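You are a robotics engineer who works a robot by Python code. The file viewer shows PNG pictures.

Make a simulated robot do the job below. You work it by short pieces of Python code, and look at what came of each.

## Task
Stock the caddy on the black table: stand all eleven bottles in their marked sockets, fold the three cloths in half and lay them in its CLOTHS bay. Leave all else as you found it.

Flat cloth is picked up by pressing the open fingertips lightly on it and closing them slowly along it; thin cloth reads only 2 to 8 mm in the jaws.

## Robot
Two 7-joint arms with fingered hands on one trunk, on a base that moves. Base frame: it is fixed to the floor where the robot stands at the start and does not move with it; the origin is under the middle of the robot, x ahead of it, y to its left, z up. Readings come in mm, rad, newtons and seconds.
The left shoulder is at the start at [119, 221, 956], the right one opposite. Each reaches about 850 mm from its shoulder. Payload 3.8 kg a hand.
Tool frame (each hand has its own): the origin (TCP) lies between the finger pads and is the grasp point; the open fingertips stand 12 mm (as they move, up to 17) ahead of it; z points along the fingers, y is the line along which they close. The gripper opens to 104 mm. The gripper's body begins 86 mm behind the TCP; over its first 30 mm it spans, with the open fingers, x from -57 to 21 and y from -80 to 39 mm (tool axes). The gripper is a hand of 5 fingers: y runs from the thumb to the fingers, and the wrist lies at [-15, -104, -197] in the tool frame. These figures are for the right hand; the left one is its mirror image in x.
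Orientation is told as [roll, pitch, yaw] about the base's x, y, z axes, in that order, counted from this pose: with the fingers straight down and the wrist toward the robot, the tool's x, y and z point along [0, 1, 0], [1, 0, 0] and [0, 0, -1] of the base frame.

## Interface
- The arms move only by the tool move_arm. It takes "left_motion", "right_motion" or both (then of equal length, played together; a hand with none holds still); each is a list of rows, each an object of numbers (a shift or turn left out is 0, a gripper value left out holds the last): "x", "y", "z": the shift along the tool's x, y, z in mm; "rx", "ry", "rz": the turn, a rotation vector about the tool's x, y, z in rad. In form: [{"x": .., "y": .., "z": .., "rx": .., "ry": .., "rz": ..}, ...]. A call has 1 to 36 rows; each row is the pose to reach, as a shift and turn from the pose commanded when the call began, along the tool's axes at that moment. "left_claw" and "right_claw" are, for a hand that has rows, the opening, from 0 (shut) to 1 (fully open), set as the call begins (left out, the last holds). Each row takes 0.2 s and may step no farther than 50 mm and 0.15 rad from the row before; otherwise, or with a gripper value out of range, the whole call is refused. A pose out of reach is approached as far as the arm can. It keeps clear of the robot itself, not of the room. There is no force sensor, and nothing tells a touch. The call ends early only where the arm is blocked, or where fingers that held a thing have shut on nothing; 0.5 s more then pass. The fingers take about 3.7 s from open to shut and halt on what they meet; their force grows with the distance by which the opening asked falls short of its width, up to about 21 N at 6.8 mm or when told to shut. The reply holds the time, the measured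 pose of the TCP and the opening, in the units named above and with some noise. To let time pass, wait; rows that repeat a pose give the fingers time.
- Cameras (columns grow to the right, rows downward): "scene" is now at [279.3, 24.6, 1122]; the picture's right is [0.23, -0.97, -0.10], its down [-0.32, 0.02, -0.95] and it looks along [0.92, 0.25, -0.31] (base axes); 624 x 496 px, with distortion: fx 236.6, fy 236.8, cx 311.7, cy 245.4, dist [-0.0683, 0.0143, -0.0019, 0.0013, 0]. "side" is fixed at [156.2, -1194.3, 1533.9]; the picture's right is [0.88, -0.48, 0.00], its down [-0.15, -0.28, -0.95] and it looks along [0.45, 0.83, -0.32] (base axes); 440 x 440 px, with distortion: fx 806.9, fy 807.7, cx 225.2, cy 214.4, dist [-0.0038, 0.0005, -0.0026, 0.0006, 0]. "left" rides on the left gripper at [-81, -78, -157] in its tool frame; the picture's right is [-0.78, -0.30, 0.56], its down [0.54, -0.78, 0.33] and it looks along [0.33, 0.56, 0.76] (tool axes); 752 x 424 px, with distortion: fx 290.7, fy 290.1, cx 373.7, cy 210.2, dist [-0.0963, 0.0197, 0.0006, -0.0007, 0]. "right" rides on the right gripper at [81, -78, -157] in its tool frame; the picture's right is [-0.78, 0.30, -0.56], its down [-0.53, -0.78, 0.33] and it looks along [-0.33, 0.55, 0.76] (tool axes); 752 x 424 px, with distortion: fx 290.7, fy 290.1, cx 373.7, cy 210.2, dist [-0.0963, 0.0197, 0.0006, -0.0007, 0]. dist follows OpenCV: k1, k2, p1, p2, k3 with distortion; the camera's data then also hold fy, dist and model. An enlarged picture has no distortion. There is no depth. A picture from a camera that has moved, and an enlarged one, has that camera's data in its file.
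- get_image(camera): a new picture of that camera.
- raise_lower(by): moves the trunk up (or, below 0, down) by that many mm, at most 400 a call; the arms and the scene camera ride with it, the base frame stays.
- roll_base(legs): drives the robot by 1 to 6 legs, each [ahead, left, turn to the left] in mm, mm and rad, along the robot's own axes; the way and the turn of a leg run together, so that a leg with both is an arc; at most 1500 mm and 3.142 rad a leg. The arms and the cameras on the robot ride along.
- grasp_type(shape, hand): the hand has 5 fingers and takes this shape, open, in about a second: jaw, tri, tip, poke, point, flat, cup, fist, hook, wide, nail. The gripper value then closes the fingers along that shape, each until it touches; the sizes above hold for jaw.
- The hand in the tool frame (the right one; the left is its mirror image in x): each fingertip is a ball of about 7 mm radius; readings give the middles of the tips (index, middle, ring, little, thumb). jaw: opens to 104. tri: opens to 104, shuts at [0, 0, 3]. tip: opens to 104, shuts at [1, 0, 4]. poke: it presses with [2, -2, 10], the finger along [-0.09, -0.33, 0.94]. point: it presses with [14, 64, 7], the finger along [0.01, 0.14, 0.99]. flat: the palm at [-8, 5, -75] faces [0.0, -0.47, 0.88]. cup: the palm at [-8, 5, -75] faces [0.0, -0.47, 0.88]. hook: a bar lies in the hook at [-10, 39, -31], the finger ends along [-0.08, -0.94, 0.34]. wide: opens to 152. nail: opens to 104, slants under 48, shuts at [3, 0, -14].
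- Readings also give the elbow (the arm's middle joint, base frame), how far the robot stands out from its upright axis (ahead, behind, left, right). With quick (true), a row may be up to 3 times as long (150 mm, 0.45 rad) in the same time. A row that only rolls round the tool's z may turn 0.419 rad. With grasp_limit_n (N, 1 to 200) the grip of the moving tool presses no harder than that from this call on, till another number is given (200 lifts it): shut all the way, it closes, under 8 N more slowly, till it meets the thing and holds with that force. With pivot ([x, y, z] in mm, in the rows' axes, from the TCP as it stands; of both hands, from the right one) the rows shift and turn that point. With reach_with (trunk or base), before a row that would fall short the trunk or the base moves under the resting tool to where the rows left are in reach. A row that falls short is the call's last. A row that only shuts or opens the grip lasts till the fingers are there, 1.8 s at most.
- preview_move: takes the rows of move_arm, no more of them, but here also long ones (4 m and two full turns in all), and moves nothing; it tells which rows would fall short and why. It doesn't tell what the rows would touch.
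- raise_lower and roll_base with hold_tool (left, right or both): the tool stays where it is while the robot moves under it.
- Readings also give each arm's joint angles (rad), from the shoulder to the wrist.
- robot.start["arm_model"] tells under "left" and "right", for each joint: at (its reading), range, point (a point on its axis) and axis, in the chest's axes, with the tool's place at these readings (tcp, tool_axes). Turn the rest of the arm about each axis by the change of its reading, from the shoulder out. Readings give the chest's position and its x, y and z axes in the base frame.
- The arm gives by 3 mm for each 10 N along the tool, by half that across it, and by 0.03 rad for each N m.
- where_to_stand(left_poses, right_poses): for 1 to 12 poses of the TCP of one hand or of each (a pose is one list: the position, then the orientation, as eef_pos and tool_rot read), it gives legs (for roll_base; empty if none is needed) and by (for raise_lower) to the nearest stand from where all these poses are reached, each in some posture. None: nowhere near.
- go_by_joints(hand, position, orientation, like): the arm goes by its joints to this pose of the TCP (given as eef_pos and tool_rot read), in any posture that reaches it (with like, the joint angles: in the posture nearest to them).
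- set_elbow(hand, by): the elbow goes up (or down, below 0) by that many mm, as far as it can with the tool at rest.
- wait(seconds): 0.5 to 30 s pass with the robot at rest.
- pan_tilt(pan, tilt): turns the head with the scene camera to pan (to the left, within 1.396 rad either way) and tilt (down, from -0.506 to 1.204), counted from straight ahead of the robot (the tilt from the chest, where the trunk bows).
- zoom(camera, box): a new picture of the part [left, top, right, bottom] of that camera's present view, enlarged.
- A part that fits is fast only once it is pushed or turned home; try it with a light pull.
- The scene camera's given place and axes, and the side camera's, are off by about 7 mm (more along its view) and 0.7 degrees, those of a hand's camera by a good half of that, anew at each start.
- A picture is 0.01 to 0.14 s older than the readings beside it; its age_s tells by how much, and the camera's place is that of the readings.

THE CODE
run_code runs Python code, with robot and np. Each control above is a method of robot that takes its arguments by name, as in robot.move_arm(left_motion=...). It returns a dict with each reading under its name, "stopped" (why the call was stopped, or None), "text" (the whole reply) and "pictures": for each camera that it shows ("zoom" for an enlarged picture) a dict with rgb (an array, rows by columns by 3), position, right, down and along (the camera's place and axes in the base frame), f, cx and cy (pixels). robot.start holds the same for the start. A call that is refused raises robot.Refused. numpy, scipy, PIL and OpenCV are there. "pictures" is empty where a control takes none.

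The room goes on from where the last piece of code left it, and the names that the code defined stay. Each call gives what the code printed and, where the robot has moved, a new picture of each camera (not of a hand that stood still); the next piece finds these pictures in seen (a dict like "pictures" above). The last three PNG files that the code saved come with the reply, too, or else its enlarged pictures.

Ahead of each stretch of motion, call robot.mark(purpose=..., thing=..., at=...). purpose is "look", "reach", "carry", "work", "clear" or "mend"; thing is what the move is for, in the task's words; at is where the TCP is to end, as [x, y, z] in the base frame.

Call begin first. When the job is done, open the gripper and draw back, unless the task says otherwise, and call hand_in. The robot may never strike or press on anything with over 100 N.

Request:
begin()

```text
The code runs in /workdir/runs/start0.
time_s: 0.0
left_eef_pos: [506.9, 300.3, 1037.5]
left_tool_rot: [0.0, 0.009, -0.003]
left_opening: 103.8
left_shape: jaw
left_fingertips: [[-5.9, 57.8, 3.1], [11.1, 59.9, 3.1], [27.8, 60.2, 0.2], [42.2, 56.0, -19.5], [0.2, -59.5, 2.3]]
left_joint angles: [2.555, 1.246, -1.353, 1.899, 1.613, -1.735, 0.651]
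left_elbow: [216.0, 489.0, 1028.0]
right_eef_pos: [481.0, -108.3, 1006.8]
right_tool_rot: [-0.006, 0.003, -0.002]
right_opening: 103.8
right_shape: jaw
right_fingertips: [[5.6, 58.2, 3.3], [-11.0, 59.7, 3.0], [-28.3, 58.7, 0.1], [-43.0, 57.3, -19.3], [-1.0, -58.6, 2.1]]
right_joint angles: [2.609, 0.836, -1.435, 2.058, -1.51, 1.696, -1.918]
right_elbow: [291.1, -418.1, 1089.0]
trunk travel left (down, up): [-65.0, 392.0]
robot x, y, heading: [1.0, 1.9, 0.002]
stands out: [580.0, 320.0, 560.0, 480.0]
chest position: [82.9, -0.0, 971.2]
chest axes: [[0.9219, 0.0, -0.3875], [0.0, 1.0, -0.0001], [0.3875, 0.0, 0.9219]]
head pan, tilt: [0.258, -0.073]
at 0 s; pictures: scene, right, left, side
```

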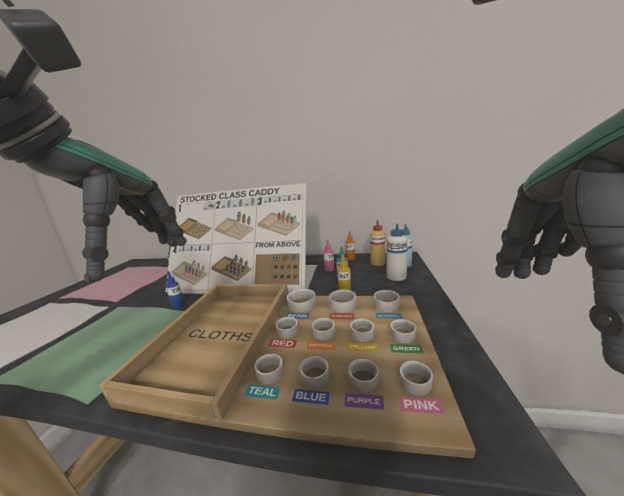

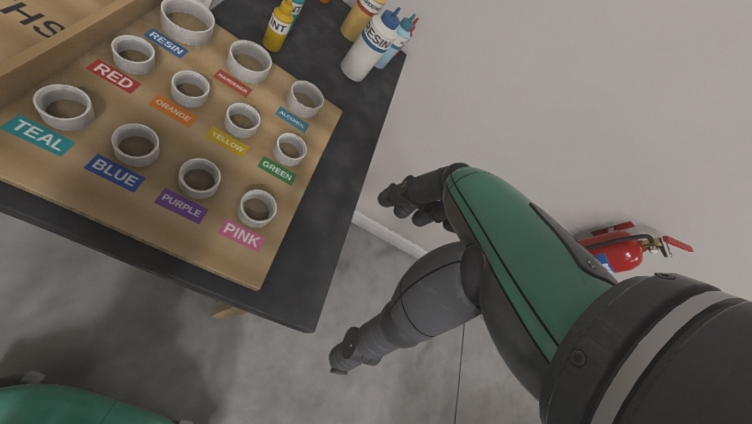

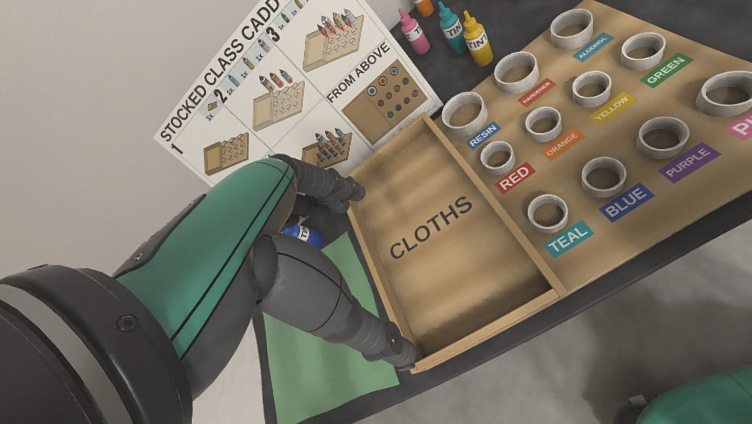

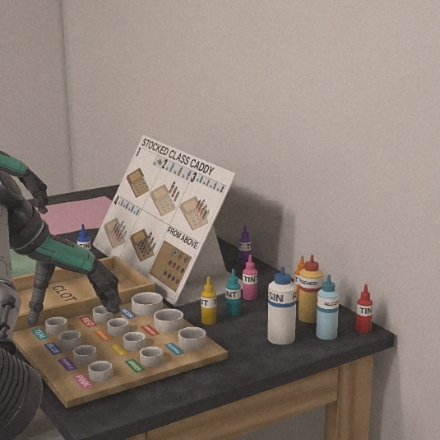

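```python
import json, os
from PIL import Image
s=robot.start
print(s.keys())
for k,v in s['pictures'].items():
    print(k,{a:(b if a!='rgb' else b.shape) for a,b in v.items()})
print(json.dumps(s['arm_model'],default=str))
z1=robot.zoom(camera='scene',box=[160,170,320,300])
z2=robot.zoom(camera='side',box=[180,200,400,380])
z3=robot.zoom(camera='scene',box=[300,200,440,310])
print(z1['text'])
print({a:(b if a!='rgb' else b.shape) for a,b in z1['pictures']['zoom'].items()})
```

```text
dict_keys(['stopped', 'text', 'time_s', 'left_eef_pos', 'left_tool_rot', 'left_opening', 'left_shape', 'left_fingertips', 'left_joint angles', 'left_elbow', 'right_eef_pos', 'right_tool_rot', 'right_opening', 'right_shape', 'right_fingertips', 'right_joint angles', 'right_elbow', 'trunk travel left (down, up)', 'robot x, y, heading', 'stands out', 'chest position', 'chest axes', 'head pan, tilt', 'pictures', 'arm_model'])
scene {'position': array([ 279.3,   24.6, 1122. ]), 'right': array([ 0.2349, -0.967 , -0.0987]), 'down': array([-0.3206,  0.0188, -0.947 ]), 'along': array([ 0.9176,  0.2541, -0.3056]), 'f': 236.6, 'cx': 311.7, 'cy': 245.4, 'fy': 236.8, 'dist': array([-0.0683,  0.0143, -0.0019,  0.0013,  0.    ]), 'model': 'radial', 'age_s': 0.019, 'rgb': (496, 624, 3)}
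right {'position': array([ 403.8,  -26.4, 1164.4]), 'right': array([ 0.2961, -0.7733,  0.5607]), 'down': array([-0.7799, -0.5346, -0.3255]), 'along': array([ 0.5515, -0.3409, -0.7613]), 'f': 290.7, 'cx': 373.7, 'cy': 210.2, 'fy': 290.1, 'dist': array([-0.0963,  0.0197,  0.0006, -0.0007,  0.    ]), 'model': 'radial', 'age_s': 0.051, 'rgb': (424, 752, 3)}
left {'position': array([ 429.9,  219.9, 1195.3]), 'right': array([-0.3041, -0.7753, -0.5536]), 'down': array([-0.7773,  0.5379, -0.3262]), 'along': array([ 0.5507,  0.3311, -0.7661]), 'f': 290.7, 'cx': 373.7, 'cy': 210.2, 'fy': 290.1, 'dist': array([-0.0963,  0.0197,  0.0006, -0.0007,  0.    ]), 'model': 'radial', 'age_s': 0.054, 'rgb': (424, 752, 3)}
side {'position': array([  156.2, -1194.3,  1533.9]), 'right': array([ 0.8789, -0.477 ,  0.    ]), 'down': array([-0.1534, -0.2827, -0.9469]), 'along': array([ 0.4516,  0.8322, -0.3217]), 'f': 806.9, 'cx': 225.2, 'cy': 214.4, 'fy': 807.7, 'dist': array([-0.0038,  0.0005, -0.0026,  0.0006,  0.    ]), 'model': 'radial', 'age_s': 0.025, 'rgb': (440, 440, 3)}
{"left": {"at": [2.55516, 1.24669, -1.35263, 1.89892, 1.61216, -1.73521, 0.65101], "range": [[-1.15192, 2.96706], [-0.40143, 2.56563], [-2.56563, 2.56563], [0.03491, 2.51327], [-2.86234, 2.86234], [-2.00713, 2.00713], [-3.00197, 3.00197]], "point": [[39.6, 152.0, 0.2], [39.6, 221.1, 0.2], [55.0, 304.1, 23.4], [100.8, 488.7, 104.0], [135.9, 449.3, 199.4], [193.3, 315.5, 368.4], [240.6, 315.4, 340.4]], "axis": [[0.0, -1.0, 0.0], [-0.8331, 0.0, 0.5531], [-0.1761, -0.9479, -0.2654], [0.9268, -0.0689, -0.3691], [-0.2572, 0.5998, -0.7577], [-0.3117, -0.7936, -0.5225], [-0.8603, 0.0023, 0.5098]], "slides": [false, false, false, false, false, false, false], "tcp": [364.8, 300.1, 225.7], "tool_axes": [[0.0035, 1.0, 0.0015], [0.9249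, -0.0038, 0.3802], [0.3802, 0.0001, -0.9249]]}, "right": {"at": [2.60944, 0.83619, -1.43484, 2.05774, -1.50971, 1.69629, -1.91812], "range": [[-1.15192, 2.96706], [-0.40143, 2.56563], [-2.56563, 2.56563], [0.03491, 2.51327], [-2.86234, 2.86234], [-2.00713, 2.00713], [-3.00197, 3.00197]], "point": [[39.6, -152.1, 0.1], [39.6, -221.1, 0.1], [69.4, -286.2, 50.7], [146.4, -418.2, 189.6], [165.9, -330.4, 251.2], [180.9, -122.1, 329.4], [228.3, -122.4, 301.6]], "axis": [[0.0, -1.0, 0.0], [0.8619, 0.0, -0.5071], [0.3399, -0.7422, 0.5776], [-0.9049, -0.0909, 0.4157], [0.0672, 0.9341, 0.3506], [-0.4746, 0.339, -0.8123], [0.8623, -0.0061, -0.5064]], "slides": [false, false, false, false, false, false, false], "tcp": [353.1, -108.5, 187.3], "tool_axes": [[0.0045, 1.0, -0.0043], [0.9234, -0.0025, 0.3839], [0.3839, -0.0057, -0.9234]]}}
3.70 times; it has an f, cx and cy of its own
{'position': array([ 279.3,   24.6, 1122. ]), 'right': array([ 0.2349, -0.967 , -0.0987]), 'down': array([-0.3206,  0.0188, -0.947 ]), 'along': array([ 0.9176,  0.2541, -0.3056]), 'f': 874.4, 'cx': 586.9, 'cy': 287.1, 'age_s': 0.019, 'rgb': (497, 624, 3)}
at 0 s; pictures: 002_zoom.png, 003_zoom.png, 004_zoom.png
```

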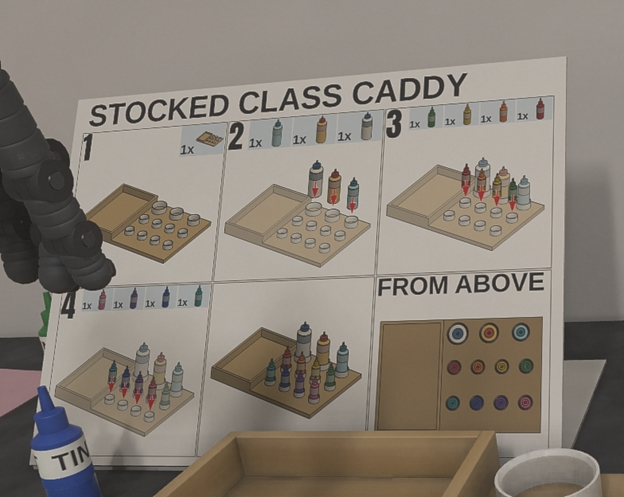

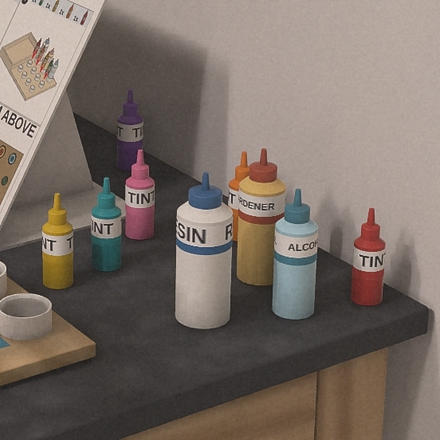

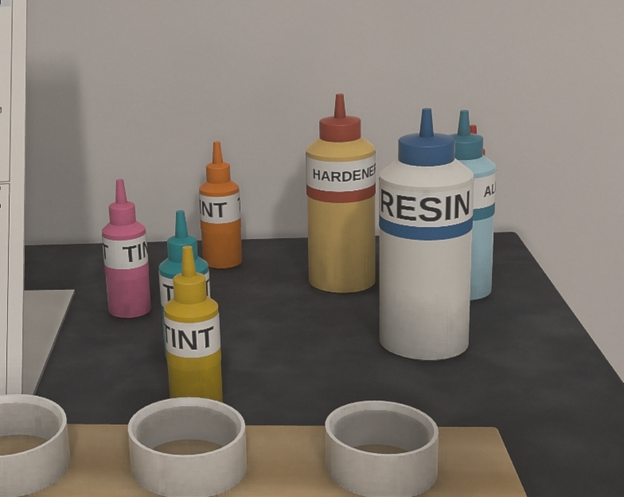

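```python
import cv2
def ray(p,u,v):
    fy=p.get('fy',p['f'])
    if 'dist' in p and p['dist'] is not None:
        K=np.array([[p['f'],0,p['cx']],[0,fy,p['cy']],[0,0,1]])
        x,y=cv2.undistortPointsIter(np.array([[[u,v]]],float),K,np.array(p['dist'],float),None,None,(cv2.TERM_CRITERIA_COUNT|cv2.TERM_CRITERIA_EPS,50,1e-9))[0,0]
    else:
        x,y=(u-p['cx'])/p['f'],(v-p['cy'])/fy
    d=x*np.array(p['right'])+y*np.array(p['down'])+np.array(p['along'])
    return np.array(p['position'],float),d/np.linalg.norm(d)
def onz(p,u,v,z):
    o,d=ray(p,u,v); return o+d*(z-o[2])/d[2]
def proj(p,X):
    X=np.array(X,float)-p['position']
    x,y,z=X@p['right'],X@p['down'],X@p['along']
    x/=z;y/=z
    fy=p.get('fy',p['f'])
    if 'dist' in p and p['dist'] is not None:
        k1,k2,p1,p2,k3=p['dist']; r2=x*x+y*y
        s=1+k1*r2+k2*r2*r2+k3*r2**3
        x,y=x*s+2*p1*x*y+p2*(r2+2*x*x), y*s+p1*(r2+2*y*y)+2*p2*x*y
    return np.array([p['f']*x+p['cx'],fy*y+p['cy']])
def tri(obs):
    A=np.zeros((3,3));b=np.zeros(3);R=[]
    for p,u,v in obs:
        o,d=ray(p,u,v);M=np.eye(3)-np.outer(d,d);A+=M;b+=M@o;R.append((o,M))
    X=np.linalg.solve(A,b)
    return X,[round(float(np.linalg.norm(M@(X-o))),1) for o,M in R]
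np.set_printoptions(precision=1,suppress=True)
Z={}
def zoom(name,cam,box):
    r=robot.zoom(camera=cam,box=box); Z[name]=r['pictures']['zoom']; return Z[name]
Z['sc_card']=z1['pictures']['zoom'];Z['side_b']=z2['pictures']['zoom'];Z['sc_b']=z3['pictures']['zoom']
S0=s['pictures']
zoom('sc_sock','scene',[235,275,455,425])
zoom('side_sock','side',[20,270,240,420])
zoom('sc_cloth','scene',[0,230,240,430])
```

```text
at 0 s; pictures: 005_zoom.png, 006_zoom.png, 007_zoom.png
```

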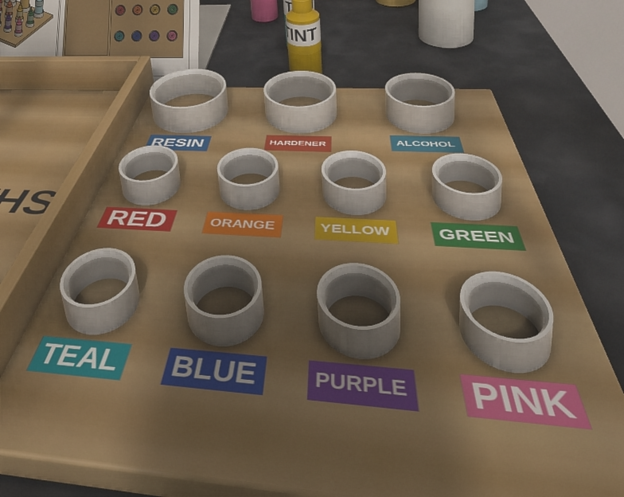

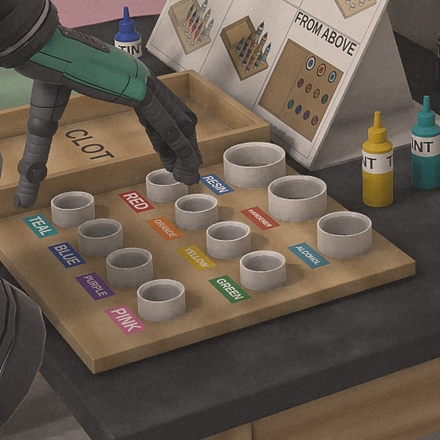

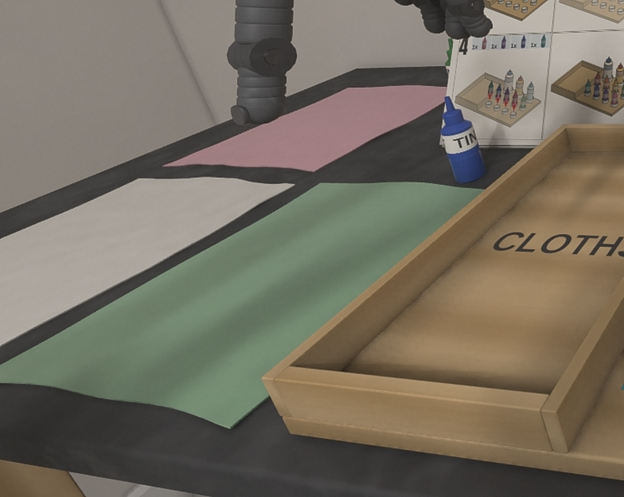

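```python
zoom('r_sock','right',[0,0,340,260])
zoom('l_sock','left',[420,0,752,260])
zoom('side_left','side',[0,150,160,310])
```

```text
at 0 s; pictures: 008_zoom.png, 009_zoom.png, 010_zoom.png
```

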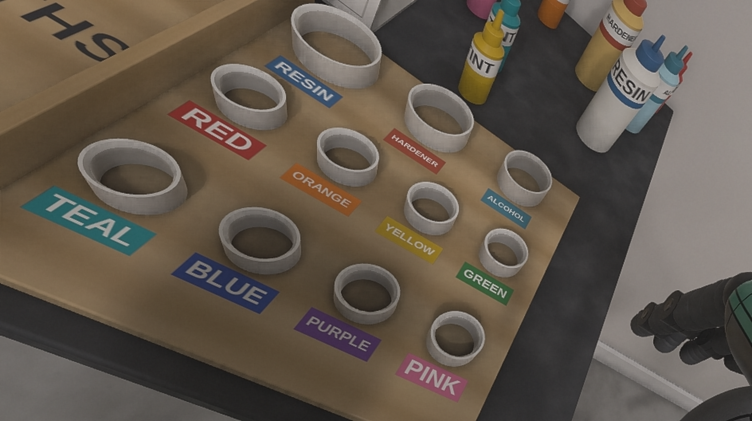

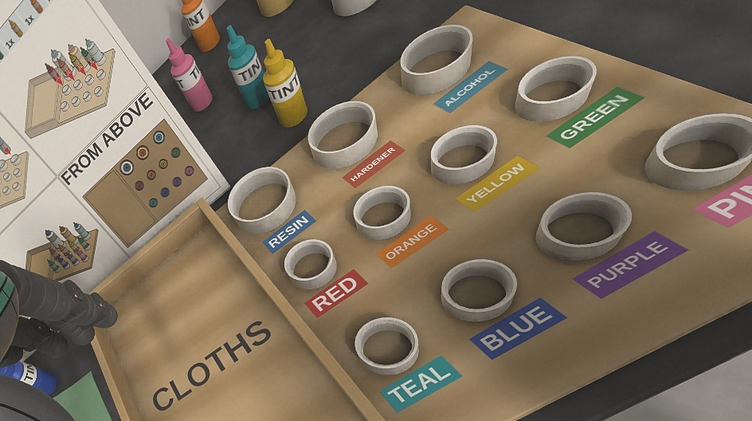

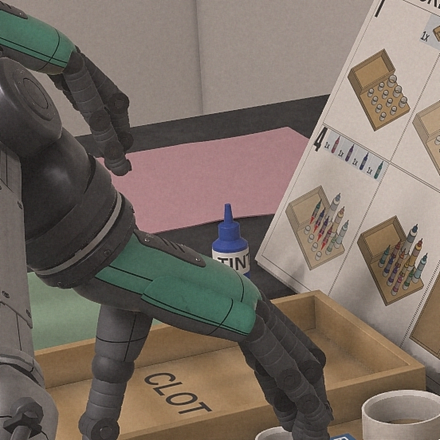

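```python
rim={ # sc_sock, side_sock, r_sock, l_sock
'resin':[(189,88),(255,156),(336,35),(261,194)],
'hardener':[(300,89),(297,188),(440,110),(342,128)],
'alcohol':[(420,89),(345,224),(526,171),(437,50)],
'red':[(149,162),(167,178),(248,88),(310,260)],
'orange':[(248,164),(196,204),(348,150),(382,208)],
'yellow':[(354,167),(229,232),(432,203),(464,148)],
'green':[(467,172),(263,262),(505,248),(557,80)],
'teal':[(99,276),(73,202),(129,167),(386,343)],
'blue':[(223,285),(100,229),(259,235),(479,286)],
'purple':[(359,294),(130,259),(367,290),(586,221)],
'pink':[(506,305),(161,291),(456,335),(711,143)]}
for k,v in rim.items():
    ob=[(Z[n],*uv) for n,uv in zip(['sc_sock','side_sock','r_sock','l_sock'],v)]
    print(k,tri(ob),tri(ob[2:]))
tips={'yellow':[('sc_b',188,247),('side_b',57,193),('r_sock',501,10),('l_sock',268,39)],
'teal':[('sc_b',181,211),('side_b',107,178),('l_sock',229,26)],
'pink':[('sc_b',121,180),('side_b',140,150),('l_sock',169,39)],
'orange':[('sc_b',217,142),('side_b',244,151)],
'hardener':[('sc_b',339,94),('side_b',264,149)],
'resin':[('sc_b',427,109),('side_b',206,172),('r_sock',663,36)],
'alcohol':[('sc_b',465,111),('side_b',297,189),('r_sock',686,47)],
'red':[('sc_b',473,126),('side_b',372,208),('r_sock',691,53)],
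'blue':[('sc_cloth',447,97),('side_left',227,204),('sc_card',42,386)]}
for k,v in tips.items():
    print(k,tri([(Z[n],u,w) for n,u,w in v]))
print('corner far right',tri([(Z['sc_sock'],492,89),(Z['side_sock'],415,262),(Z['r_sock'],579,197),(Z['l_sock'],466,6)]))
print('corner near right',tri([(S0['scene'],475,451),(Z['side_sock'],94,364),(S0['right'],260,288)]))
print('table corner near right',tri([(S0['side'],85,432),(S0['right'],315,332)]))
print('table corner far right',tri([(Z['sc_b'],516,232),(Z['side_b'],432,311),(Z['r_sock'],674,108)]))
```

```text
resin (array([723.9, 178.9, 853.8]), [4.8, 1.4, 5.1, 5.8]) (array([725.3, 177. , 852.6]), [5.0, 5.0])
hardener (array([729.6,  89.2, 854. ]), [2.6, 0.6, 5.2, 5.2]) (array([733.2,  87.7, 850.5]), [4.8, 4.8])
alcohol (array([735.9,  -1.2, 854.5]), [0.3, 0.2, 4.6, 4.8]) (array([737. ,  -1.6, 853.5]), [4.7, 4.7])
red (array([631.9, 181.3, 848.9]), [5.9, 1.2, 5.7, 6.1]) (array([635.5, 179.2, 844.7]), [4.8, 4.8])
orange (array([636.3, 112.7, 849.4]), [4.2, 1.6, 5.4, 5.2]) (array([640.7, 110.6, 843.9]), [4.3, 4.3])
yellow (array([640.9,  43.8, 849.5]), [2.3, 1.0, 4.9, 5.0]) (array([644.3,  41.8, 845.2]), [4.5, 4.5])
green (array([644.9, -24.8, 849.9]), [1.2, 1.2, 3.7, 5.2]) (array([648. , -26.4, 846.9]), [4.2, 4.2])
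teal (array([535.7, 176.8, 846.5]), [6.5, 0.9, 5.0, 6.6]) (array([538.6, 174.1, 842.9]), [4.4, 4.4])
blue (array([539.4, 107. , 847.5]), [5.4, 1.3, 5.1, 6.1]) (array([542.5, 104.2, 843.3]), [4.3, 4.3])
purple (array([543.8,  37.4, 848. ]), [3.8, 1.7, 4.2, 4.9]) (array([546.6,  34.7, 843.6]), [3.6, 3.6])
pink (array([547.6, -31.4, 849.2]), [3.6, 1.8, 2.5, 5.2]) (array([550. , -33.1, 847.2]), [3.6, 3.6])
yellow (array([820.1,  95.9, 913.9]), [2.4, 1.2, 5.9, 5.6])
teal (array([882.9, 108.1, 915. ]), [1.3, 3.2, 3.3])
pink (array([948.4, 156.6, 915.4]), [2.1, 2.7, 2.6])
orange (array([1040.8,  100.8,  914.5]), [1.0, 1.0])
hardener (array([1003.4,   11.8,  955.4]), [1.6, 1.6])
resin (array([905.2, -35.5, 964.5]), [3.4, 1.6, 4.9])
alcohol (array([986.5, -66.3, 942.1]), [3.5, 2.0, 5.4])
red (array([1063.9,  -81.8,  911.7]), [3.3, 2.8, 5.8])
blue (array([711.2, 528.9, 911.9]), [3.1, 6.7, 3.6])
corner far right (array([778.4, -59. , 832. ]), [1.0, 1.2, 3.9, 4.9])
corner near right (array([469.8, -80.6, 827.2]), [5.3, 2.7, 3.4])
table corner near right (array([ 463.8, -165.5,  824.7]), [7.6, 7.6])
table corner far right (array([1113.5, -121.5,  811.2]), [3.3, 0.4, 3.5])
at 0 s; pictures: none, as the robot has not moved
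```

```python
def wts(l=None,r=None):
    kw={}
    if l: kw['left_poses']=l
    if r: kw['right_poses']=r
    try:
        o=robot.where_to_stand(**kw); return o['text']
    except robot.Refused as e: return 'REF '+str(e)
print(wts(r=[[905,-35,920,0,0,0],[724,179,930,0,0,0]]))
print(wts(r=[[1064,-82,880,0,0,0],[632,181,890,0,0,0]]))
print(wts(r=[[1064,-82,880,0,0,0],[1041,101,880,0,0,0],[632,181,890,0,0,0],[547,-31,890,0,0,0],[536,177,890,0,0,0]]))
print(wts(r=[[1064,-82,880,0,-0.4,0],[1041,101,880,0,-0.4,0],[632,181,890,0,-0.4,0]]))
print(wts(l=[[711,529,880,0,0,0],[539,107,890,0,0,0]]))
```

```text
legs: [[225.0, 75.0, 0.0]]
by: 0.0
legs: [[225.0, 75.0, 0.0], [0.0, 0.0, 0.262]]
by: 0.0
legs: [[375.0, -450.0, 0.0], [0.0, 0.0, 1.571]]
by: 0.0
legs: [[225.0, 75.0, 0.0], [0.0, 0.0, 0.262]]
by: 0.0
legs: [[75.0, 75.0, 0.0]]
by: 0.0
at 0 s; pictures: scene, side
```

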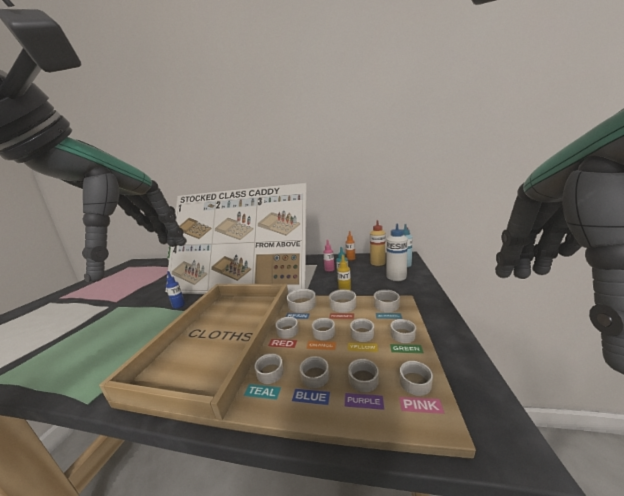

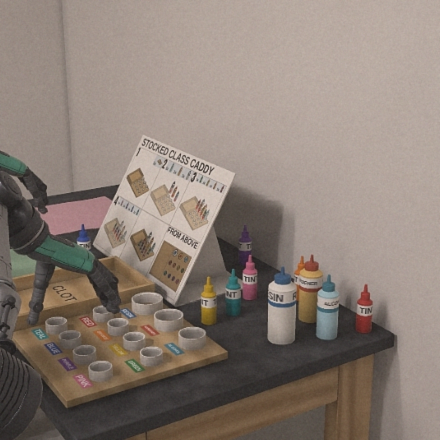

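```python
robot.mark(purpose='look',thing='cloths and the room under the black table',at=[481,-108,1007])
r=robot.pan_tilt(pan=0.75,tilt=0.35)
print(r['text'])
P={'sc_left':r['pictures']['scene']}
zoom('sc2_cloth','scene',[130,80,400,300])
```

```text
time_s: 1.3
left_eef_pos: [506.9, 300.3, 1037.5]
left_tool_rot: [0.0, 0.009, -0.003]
left_opening: 103.8
left_shape: jaw
left_fingertips: [[-5.9, 57.8, 3.1], [11.1, 59.9, 3.1], [27.8, 60.2, 0.2], [42.2, 56.0, -19.5], [0.2, -59.5, 2.3]]
left_joint angles: [2.555, 1.246, -1.353, 1.899, 1.613, -1.735, 0.651]
left_elbow: [216.0, 489.0, 1028.0]
right_eef_pos: [481.0, -108.3, 1006.7]
right_tool_rot: [-0.006, 0.003, -0.002]
right_opening: 103.8
right_shape: jaw
right_fingertips: [[5.6, 58.2, 3.3], [-11.0, 59.7, 3.0], [-28.3, 58.7, 0.1], [-43.0, 57.3, -19.3], [-1.0, -58.6, 2.1]]
right_joint angles: [2.609, 0.836, -1.435, 2.058, -1.51, 1.696, -1.918]
right_elbow: [291.1, -418.1, 1089.0]
trunk travel left (down, up): [-65.0, 392.0]
robot x, y, heading: [1.0, 1.9, 0.002]
stands out: [580.0, 320.0, 560.0, 480.0]
chest position: [82.8, -0.0, 971.2]
chest axes: [[0.9219, 0.0, -0.3875], [0.0, 1.0, 0.0], [0.3875, 0.0, 0.9219]]
head pan, tilt: [0.749, 0.351]
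Traceback (most recent call last):
  File "code6", line 5, in <module>
    P={'sc_left':r['pictures']['scene']}
                 ~~~~~~~~~~~~~^^^^^^^^^
KeyError: 'scene'
at 1 s; pictures: scene, side
```

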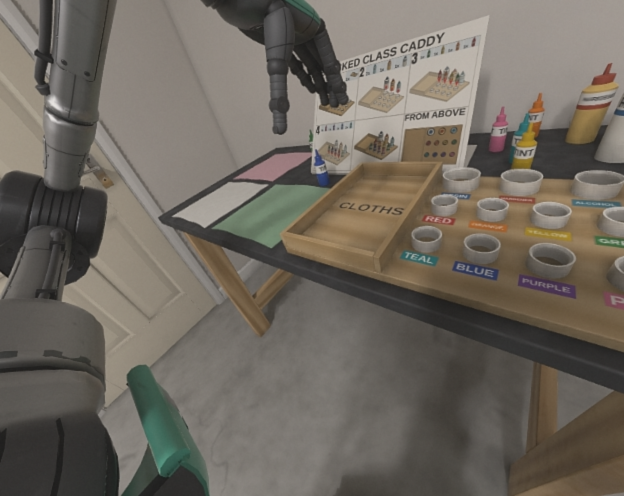

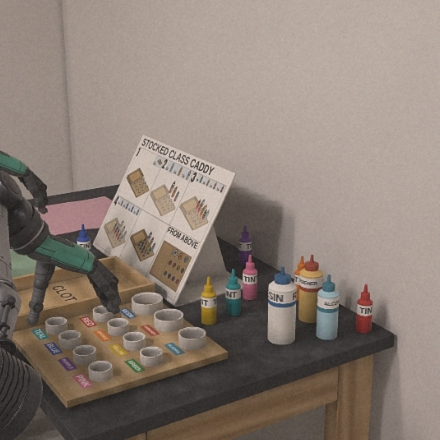

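```python
P={'sc_left':seen['scene']}
print({a:(b if a!='rgb' else b.shape) for a,b in seen['scene'].items()})
zoom('sc2_cloth','scene',[150,110,360,277])
zoom('sc2_green','scene',[270,115,370,195])
zoom('sc2_bay','scene',[270,140,480,307])
```

```text
{'position': array([ 245.3,   68.7, 1090.3]), 'right': array([ 0.6, -0.7, -0.3]), 'down': array([-0.6, -0.2, -0.8]), 'along': array([ 0.5,  0.6, -0.6]), 'f': 236.6, 'cx': 311.7, 'cy': 245.4, 'fy': 236.8, 'dist': array([-0.1,  0. , -0. ,  0. ,  0. ]), 'model': 'radial', 'age_s': 0.021, 'rgb': (496, 624, 3)}
at 1 s; pictures: 019_zoom.png, 020_zoom.png, 021_zoom.png
```

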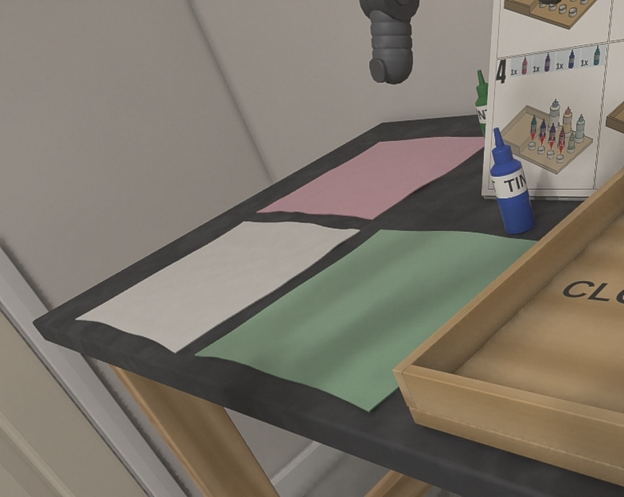

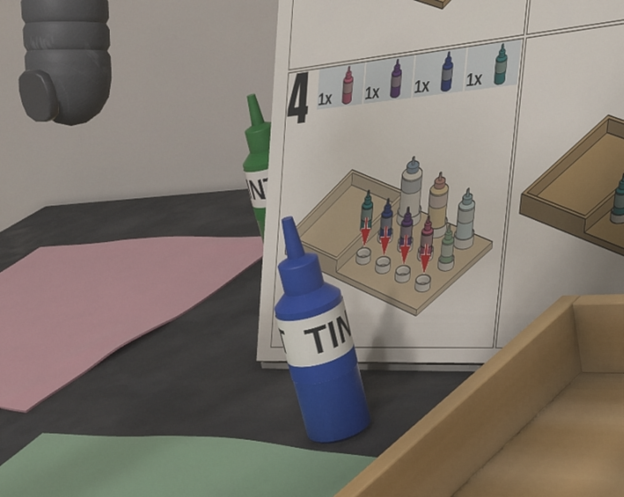

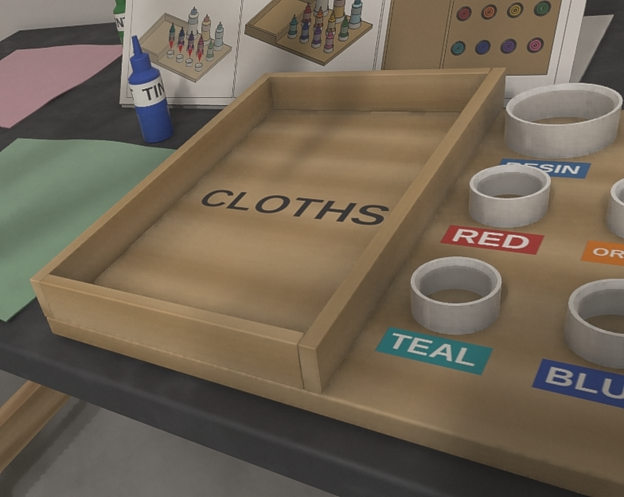

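```python
np.set_printoptions(precision=3,suppress=True)
zt=816
f=lambda X:np.round(X,0)
c=Z['sc2_cloth']
for n,pts in {'green':[(195,355),(370,411),(381,230),(537,240)],'white':[(77,319),(176,352),(360,230),(244,222)],'pink':[(257,211),(373,219),(378,141),(484,137)],'table':[(33,321),(380,123)]}.items():
    print(n,[f(onz(c,u,v,zt)) for u,v in pts])
print('blue',tri([(Z['sc2_green'],288,217),(Z['side_left'],227,204),(Z['sc_card'],42,386)]))
print('blue base',f(onz(Z['sc2_green'],338,430,zt)))
print('green tip',f(onz(Z['sc2_green'],252,95,914)))
print('purple tip',f(onz(Z['side_b'],130,91,914)),'base',f(onz(Z['side_b'],130,165,zt)))
print('bay far left',tri([(Z['sc2_bay'],271,73),(Z['side_left'],316,291),(Z['sc_cloth'],565,125)]))
print('bay far right',tri([(Z['sc2_bay'],504,68),(Z['side_sock'],271,125),(Z['l_sock'],205,199)]))
print('bay near left',tri([(Z['sc2_bay'],32,279),(S0['left'],413,371),(Z['sc_cloth'],262,377)]))
print('bay near right',tri([(Z['sc2_bay'],316,347),(S0['left'],559,291)]))
print('card top right',tri([(Z['sc_card'],566,57),(S0['side'],235,172),(P['sc_left'],489,16)]))
print('card top left',tri([(Z['sc_card'],79,99),(S0['side'],142,135),(S0['left'],154,138)]))
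print('card bot left',tri([(Z['sc2_green'],258,360),(Z['side_left'],256,258)]))
print('card bot right',tri([(Z['side_sock'],306,169),(Z['l_sock'],229,186)]))
print('card foot back right',tri([(Z['sc_b'],74,290),(Z['side_b'],125,205)]), f(onz(Z['sc_b'],74,290,zt+3)))
for n,uv in {'yellow':(58,283),'teal':(106,266),'pink':(140,234),'resin':(202,318),'hard':(261,278),'alc':(293,312),'red':(367,300)}.items():
    print(n,f(onz(Z['side_b'],*uv,zt)))
print('legs',f(onz(P['sc_left'],262,336,0)),f(onz(P['sc_left'],512,468,0)))
```

```text
green [array([427., 711., 816.]), array([440., 450., 816.]), array([690., 714., 816.]), array([702., 488., 816.])]
white [array([ 410., 1000.,  816.]), array([421., 743., 816.]), array([685., 748., 816.]), array([ 671., 1006.,  816.])]
pink [array([ 705., 1021.,  816.]), array([713., 755., 816.]), array([ 965., 1027.,  816.]), array([970., 788., 816.])]
table [array([ 380., 1086.,  816.]), array([1051., 1117.,  816.])]
blue (array([703.688, 510.752, 919.1  ]), [6.0, 7.3, 6.8])
blue base [722. 525. 816.]
green tip [941. 736. 914.]
purple tip [1028.  318.  914.] base [1037.  331.  816.]
bay far left (array([739.979, 402.067, 869.889]), [7.3, 5.6, 8.1])
bay far right (array([761.   , 220.075, 866.91 ]), [4.5, 4.1, 2.2])
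bay near left (array([440.889, 395.313, 866.916]), [0.9, 11.1, 10.9])
bay near right (array([463.959, 210.477, 855.302]), [1.3, 1.3])
card top right (array([ 932.557,  197.241, 1087.47 ]), [5.7, 3.5, 5.6])
card top left (array([ 897.184,  604.341, 1085.391]), [8.7, 4.5, 4.7])
card bot left (array([759.808, 604.488, 826.335]), [4.6, 4.6])
card bot right (array([789.906, 192.866, 822.33 ]), [5.7, 5.7])
card foot back right (array([956.559, 201.994, 830.409]), [0.5, 0.5]) [982. 208. 819.]
yellow [819.  96. 816.]
teal [880. 107. 816.]
pink [950. 157. 816.]
resin [906. -36. 816.]
hard [1003.    9.  816.]
alc [989. -67. 816.]
red [1067.  -81.  816.]
legs [ 425. 1000.    0.] [ 560. -115.    0.]
at 1 s; pictures: none, as the robot has not moved
```

```python
robot.mark(purpose='reach',thing='bottles (trunk up to working height)',at=[481,-108,1187])
r=robot.raise_lower(by=180)
print(r['text'])
r=robot.pan_tilt(pan=0.15,tilt=0.55)
```

```text
time_s: 4.2
left_eef_pos: [507.9, 300.7, 1215.9]
left_tool_rot: [-0.003, 0.009, -0.003]
left_opening: 103.8
left_shape: jaw
left_fingertips: [[-5.9, 57.8, 3.1], [11.1, 59.9, 3.1], [27.8, 60.2, 0.2], [42.2, 56.0, -19.5], [0.2, -59.5, 2.3]]
left_joint angles: [1.646, 1.012, -0.754, 1.738, 1.265, -1.824, 0.545]
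left_elbow: [217.0, 458.0, 1182.9]
right_eef_pos: [482.1, -108.1, 1184.8]
right_tool_rot: [-0.007, 0.003, 0.0]
right_opening: 103.8
right_shape: jaw
right_fingertips: [[5.6, 58.2, 3.3], [-11.0, 59.7, 3.0], [-28.3, 58.7, 0.1], [-43.0, 57.3, -19.3], [-1.0, -58.6, 2.1]]
right_joint angles: [1.969, 0.744, -1.237, 1.906, -1.799, 1.737, -2.046]
right_elbow: [265.9, -398.0, 1243.0]
trunk travel left (down, up): [-245.0, 212.0]
robot x, y, heading: [1.1, 1.9, 0.002]
stands out: [580.0, 320.0, 540.0, 470.0]
chest position: [5.4, 0.1, 1173.4]
chest axes: [[0.9929, 0.0, -0.1187], [0.0, 1.0, -0.0001], [0.1187, 0.0001, 0.9929]]
head pan, tilt: [0.749, 0.351]
at 6 s; pictures: scene, right, left, side
```

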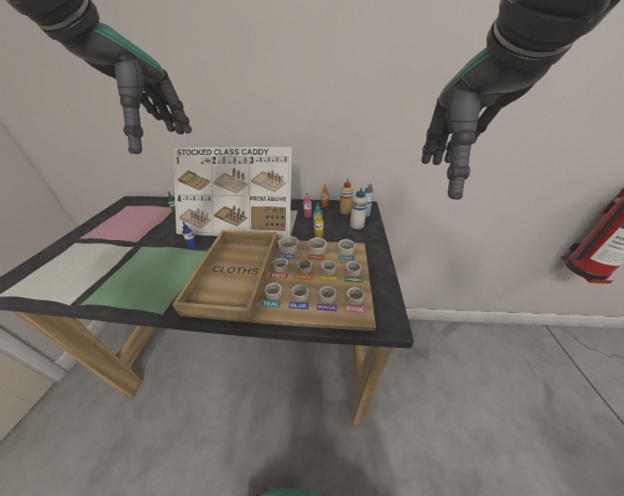

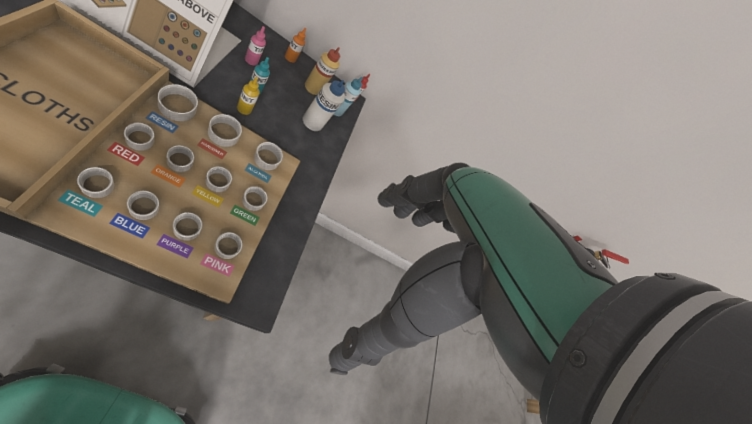

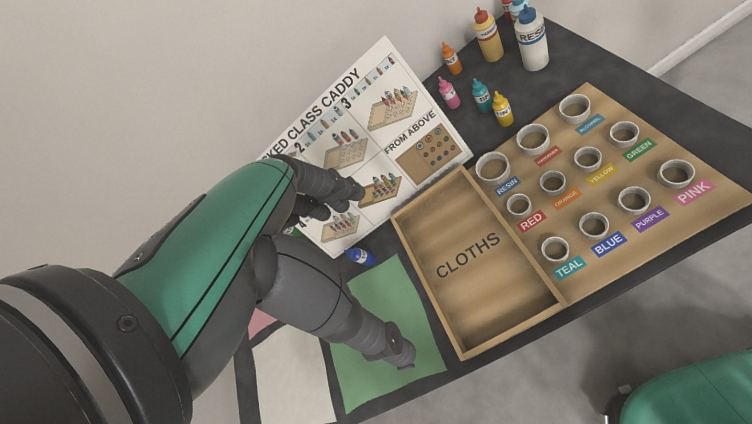

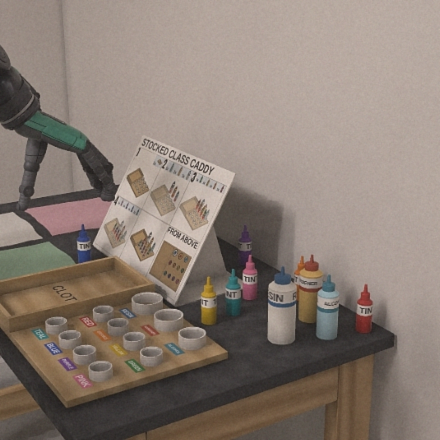

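```python
S1=dict(seen)
for k,v in S1.items(): print(k,v['position'],v['along'])
print('wall',f(onz(S1['scene'],410,320,0)),f(onz(S1['scene'],620,328,0)), f(onz(S1['right'],318,222,0)), f(onz(S1['left'],655,77,0)))
print('base front', [f(onz(S1['scene'],290,488,z)) for z in (200,300,400)], tri([(S1['right'],55,374),(S0['right'],40,384)]))
print('right legs', f(onz(S1['scene'],356,426,0)), f(onz(S1['scene'],134,397,0)))
print('extinguisher',f(onz(S1['scene'],590,280,600)))
zoom('l1_b','left',[400,0,600,140])
zoom('r1_b','right',[200,0,400,140])
zoom('sc1_b','scene',[290,165,390,245])
```

```text
scene [ 147.2   14.5 1310.6] [ 0.777  0.127 -0.617]
right [ 402.8  -26.  1343.8] [ 0.555 -0.341 -0.759]
left [ 429.8  220.5 1375. ] [ 0.552  0.329 -0.767]
side [  156.2 -1194.3  1533.9] [ 0.452  0.832 -0.322]
wall [1107. -458.    0.] [ 1191. -1790.     0.] [1114. -353.    0.] [1149. -681.    0.]
base front [array([214., 120., 200.]), array([208., 110., 300.]), array([202., 101., 400.])] (array([ 113.018,  224.917, -237.443]), [6.6, 6.6])
right legs [ 480. -119.    0.] [ 420. 1011.    0.]
extinguisher [  951. -1039.   600.]
at 6 s; pictures: 025_zoom.png, 026_zoom.png, 027_zoom.png
```

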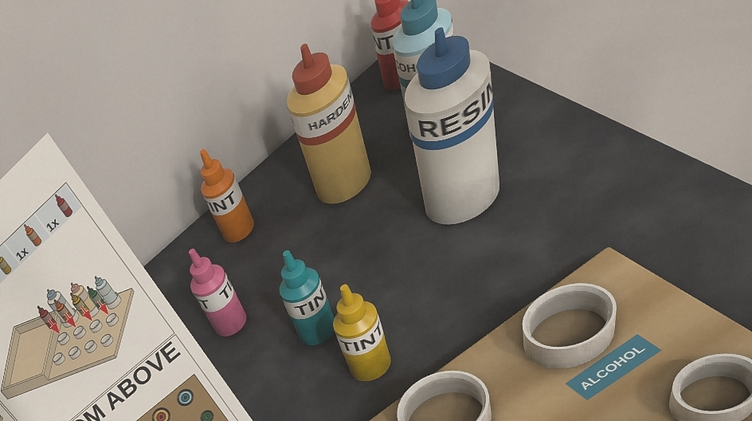

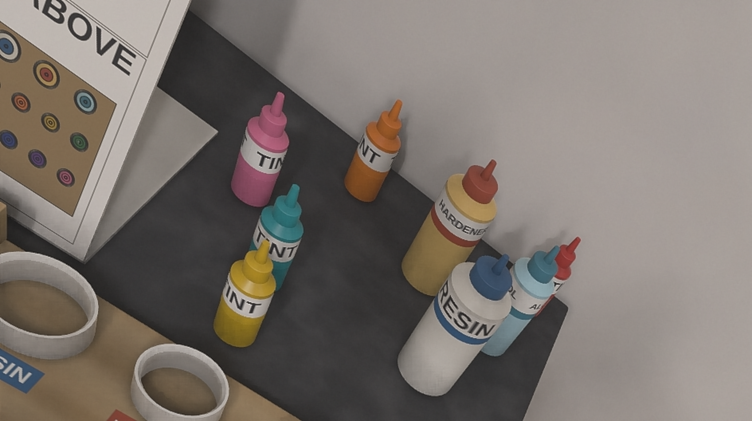

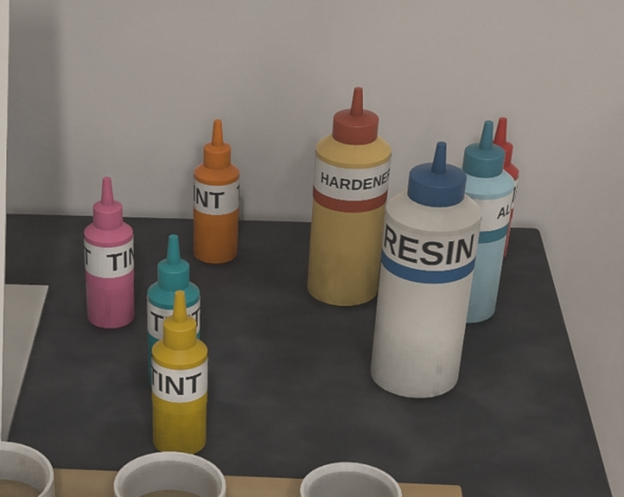

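```python
zoom('l1_s','left',[460,80,720,280])
zoom('r1_s','right',[60,70,310,280])
zoom('sc1_s','scene',[250,225,385,333])
```

```text
at 6 s; pictures: 028_zoom.png, 029_zoom.png, 030_zoom.png
```

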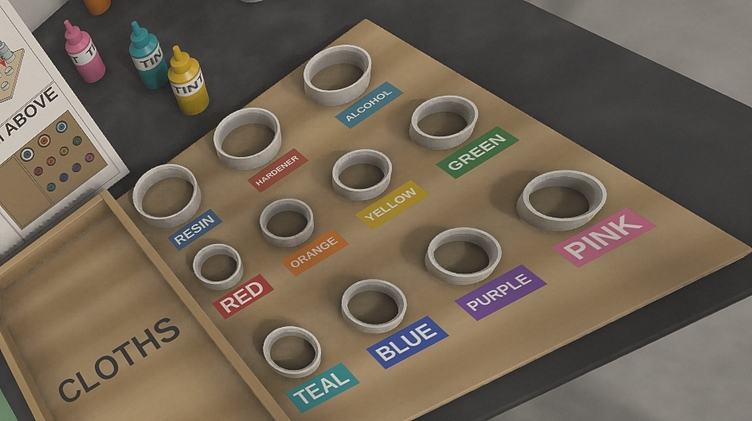

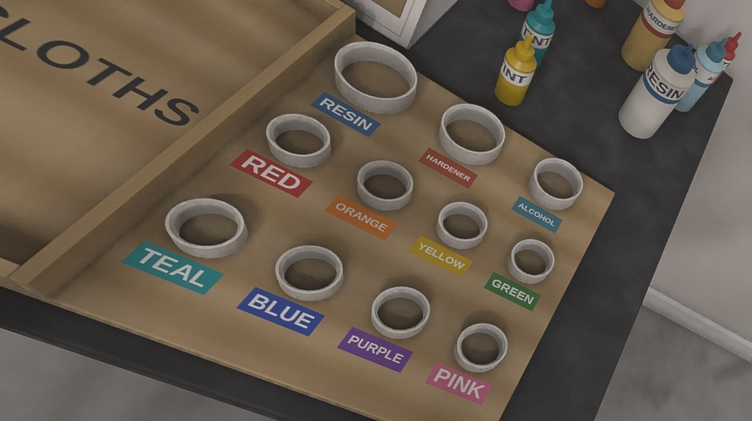

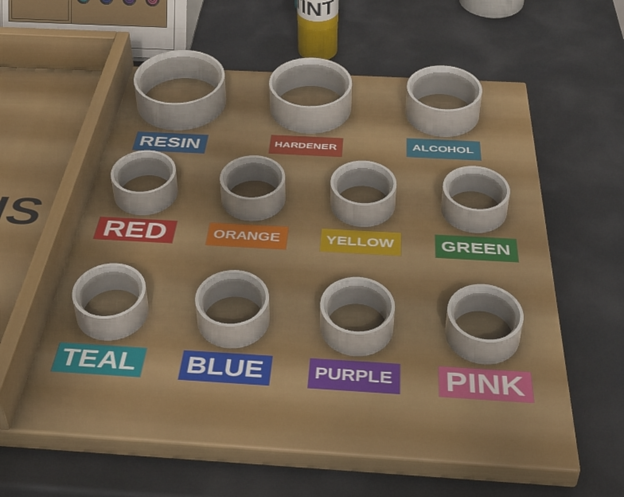

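```python
zoom('sc1_left','scene',[0,170,220,345])
zoom('sc1_legs','scene',[300,300,460,428])
robot.mark(purpose='look',thing='room between my base and the black table',at=[482,-108,1185])
r=robot.pan_tilt(pan=0.0,tilt=1.15)
```

```text
at 7 s; pictures: scene, side, 031_zoom.png, 032_zoom.png
```

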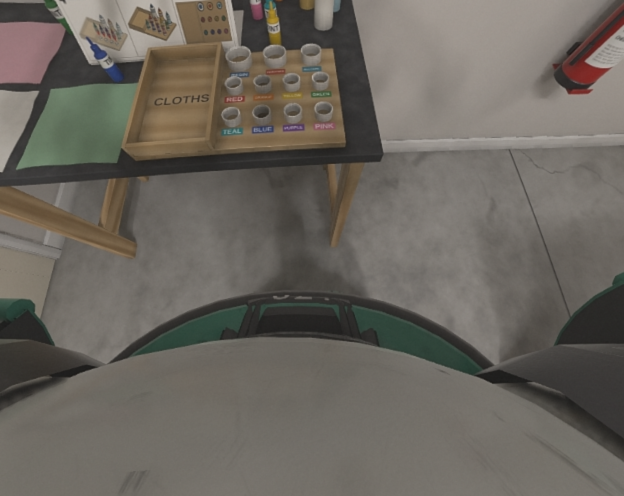

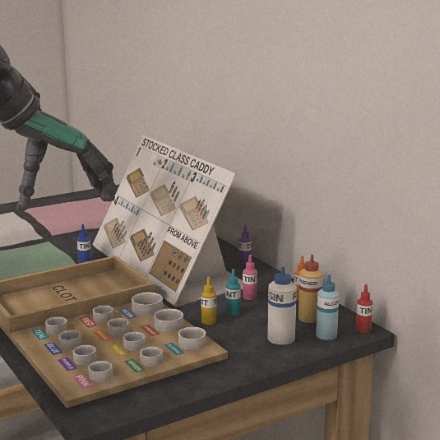

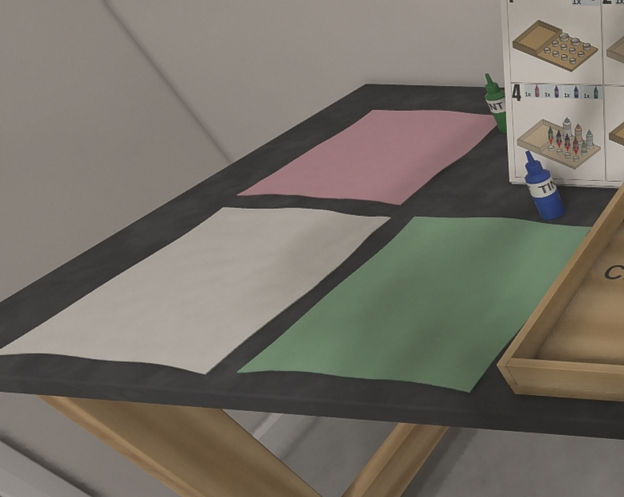

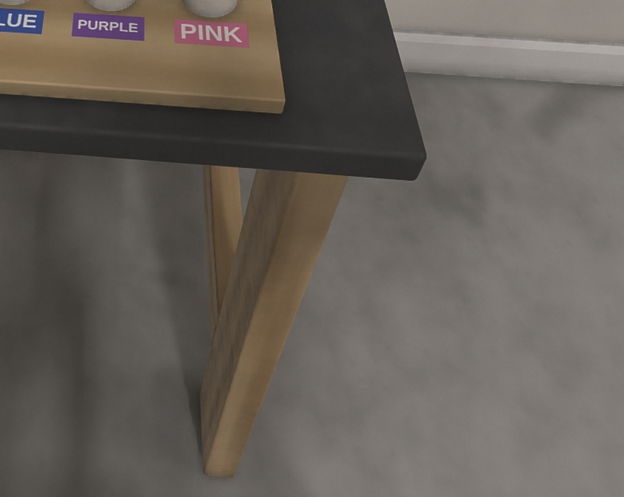

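```python
P['sc_down']=seen['scene']
zoom('r_base','right',[0,310,220,424])
zoom('l_base','left',[560,310,752,424])
for z in (100,200,300):
    print(z,[f(onz(S1['right'],u,v,z)) for u,v in [(0,385),(55,374),(120,385),(185,415)]],[f(onz(S1['left'],u,v,z)) for u,v in [(604,420),(630,392),(700,362),(750,345)]])
print(tri([(S1['right'],52,366),(S0['right'],33,376)]),tri([(S1['right'],181,411),(S0['right'],186,421)]),tri([(S1['left'],624,389),(S0['left'],635,398)]),tri([(S1['right'],52,366),(S1['left'],624,389)]))
print('chest front', [f(onz(P['sc_down'],305,291,z)) for z in (1200,1150,1100)],P['sc_down']['position'])
```

```text
100 [array([125., 261., 100.]), array([177., 176., 100.]), array([202.,  11., 100.]), array([ 182., -210.,  100.])] [array([147., 283., 100.]), array([194., 170., 100.]), array([207., -42., 100.]), array([ 209., -168.,  100.])]
200 [array([147., 238., 200.]), array([195., 160., 200.]), array([218.,   8., 200.]), array([ 200., -195.,  200.])] [array([169., 278., 200.]), array([212., 174., 200.]), array([224., -21., 200.]), array([ 227., -138.,  200.])]
300 [array([169., 215., 300.]), array([213., 144., 300.]), array([234.,   5., 300.]), array([ 218., -180.,  300.])] [array([191., 273., 300.]), array([231., 178., 300.]), array([242.,  -1., 300.]), array([ 244., -107.,  300.])]
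(array([159.13 , 222.498, -77.354]), [5.7, 5.7]) (array([ 159.897, -219.385,  -86.355]), [3.5, 3.5]) (array([187.71 , 175.96 ,  -6.441]), [1.2, 1.2]) (array([211.16 , 182.845, 170.086]), [7.1, 7.1])
chest front [array([ 116.,    2., 1200.]), array([ 122.,    3., 1150.]), array([ 127.,    5., 1100.])] [ 108.8   -0.  1265.2]
at 7 s; pictures: 035_zoom.png, 036_zoom.png
```

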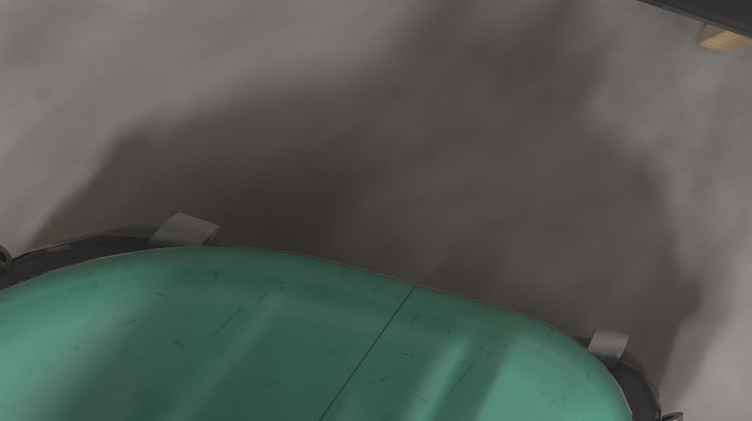

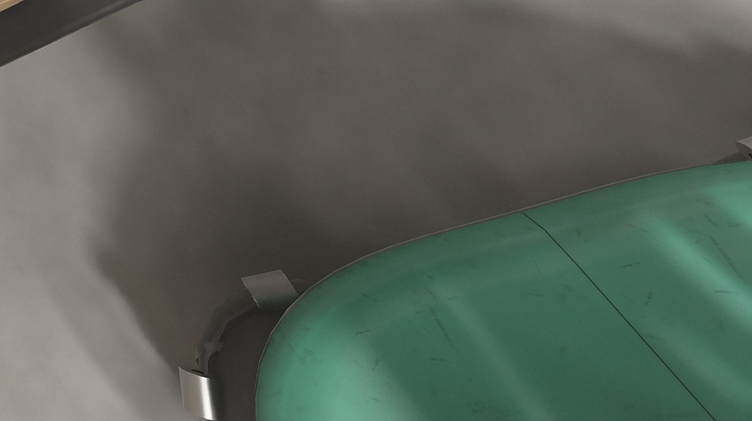

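```python
zoom('side_big','side',[258,248,358,348])
zoom('side_small','side',[192,250,268,326])
zoom('side_purple','side',[205,205,285,285])
for k in ['side_big','side_small','side_purple']: print(Z[k]['f'],Z[k]['rgb'].shape)
```

```text
3546.7 (440, 440, 3)
4666.4 (440, 440, 3)
4436.2 (440, 440, 3)
at 7 s; pictures: 037_zoom.png, 038_zoom.png, 039_zoom.png
```

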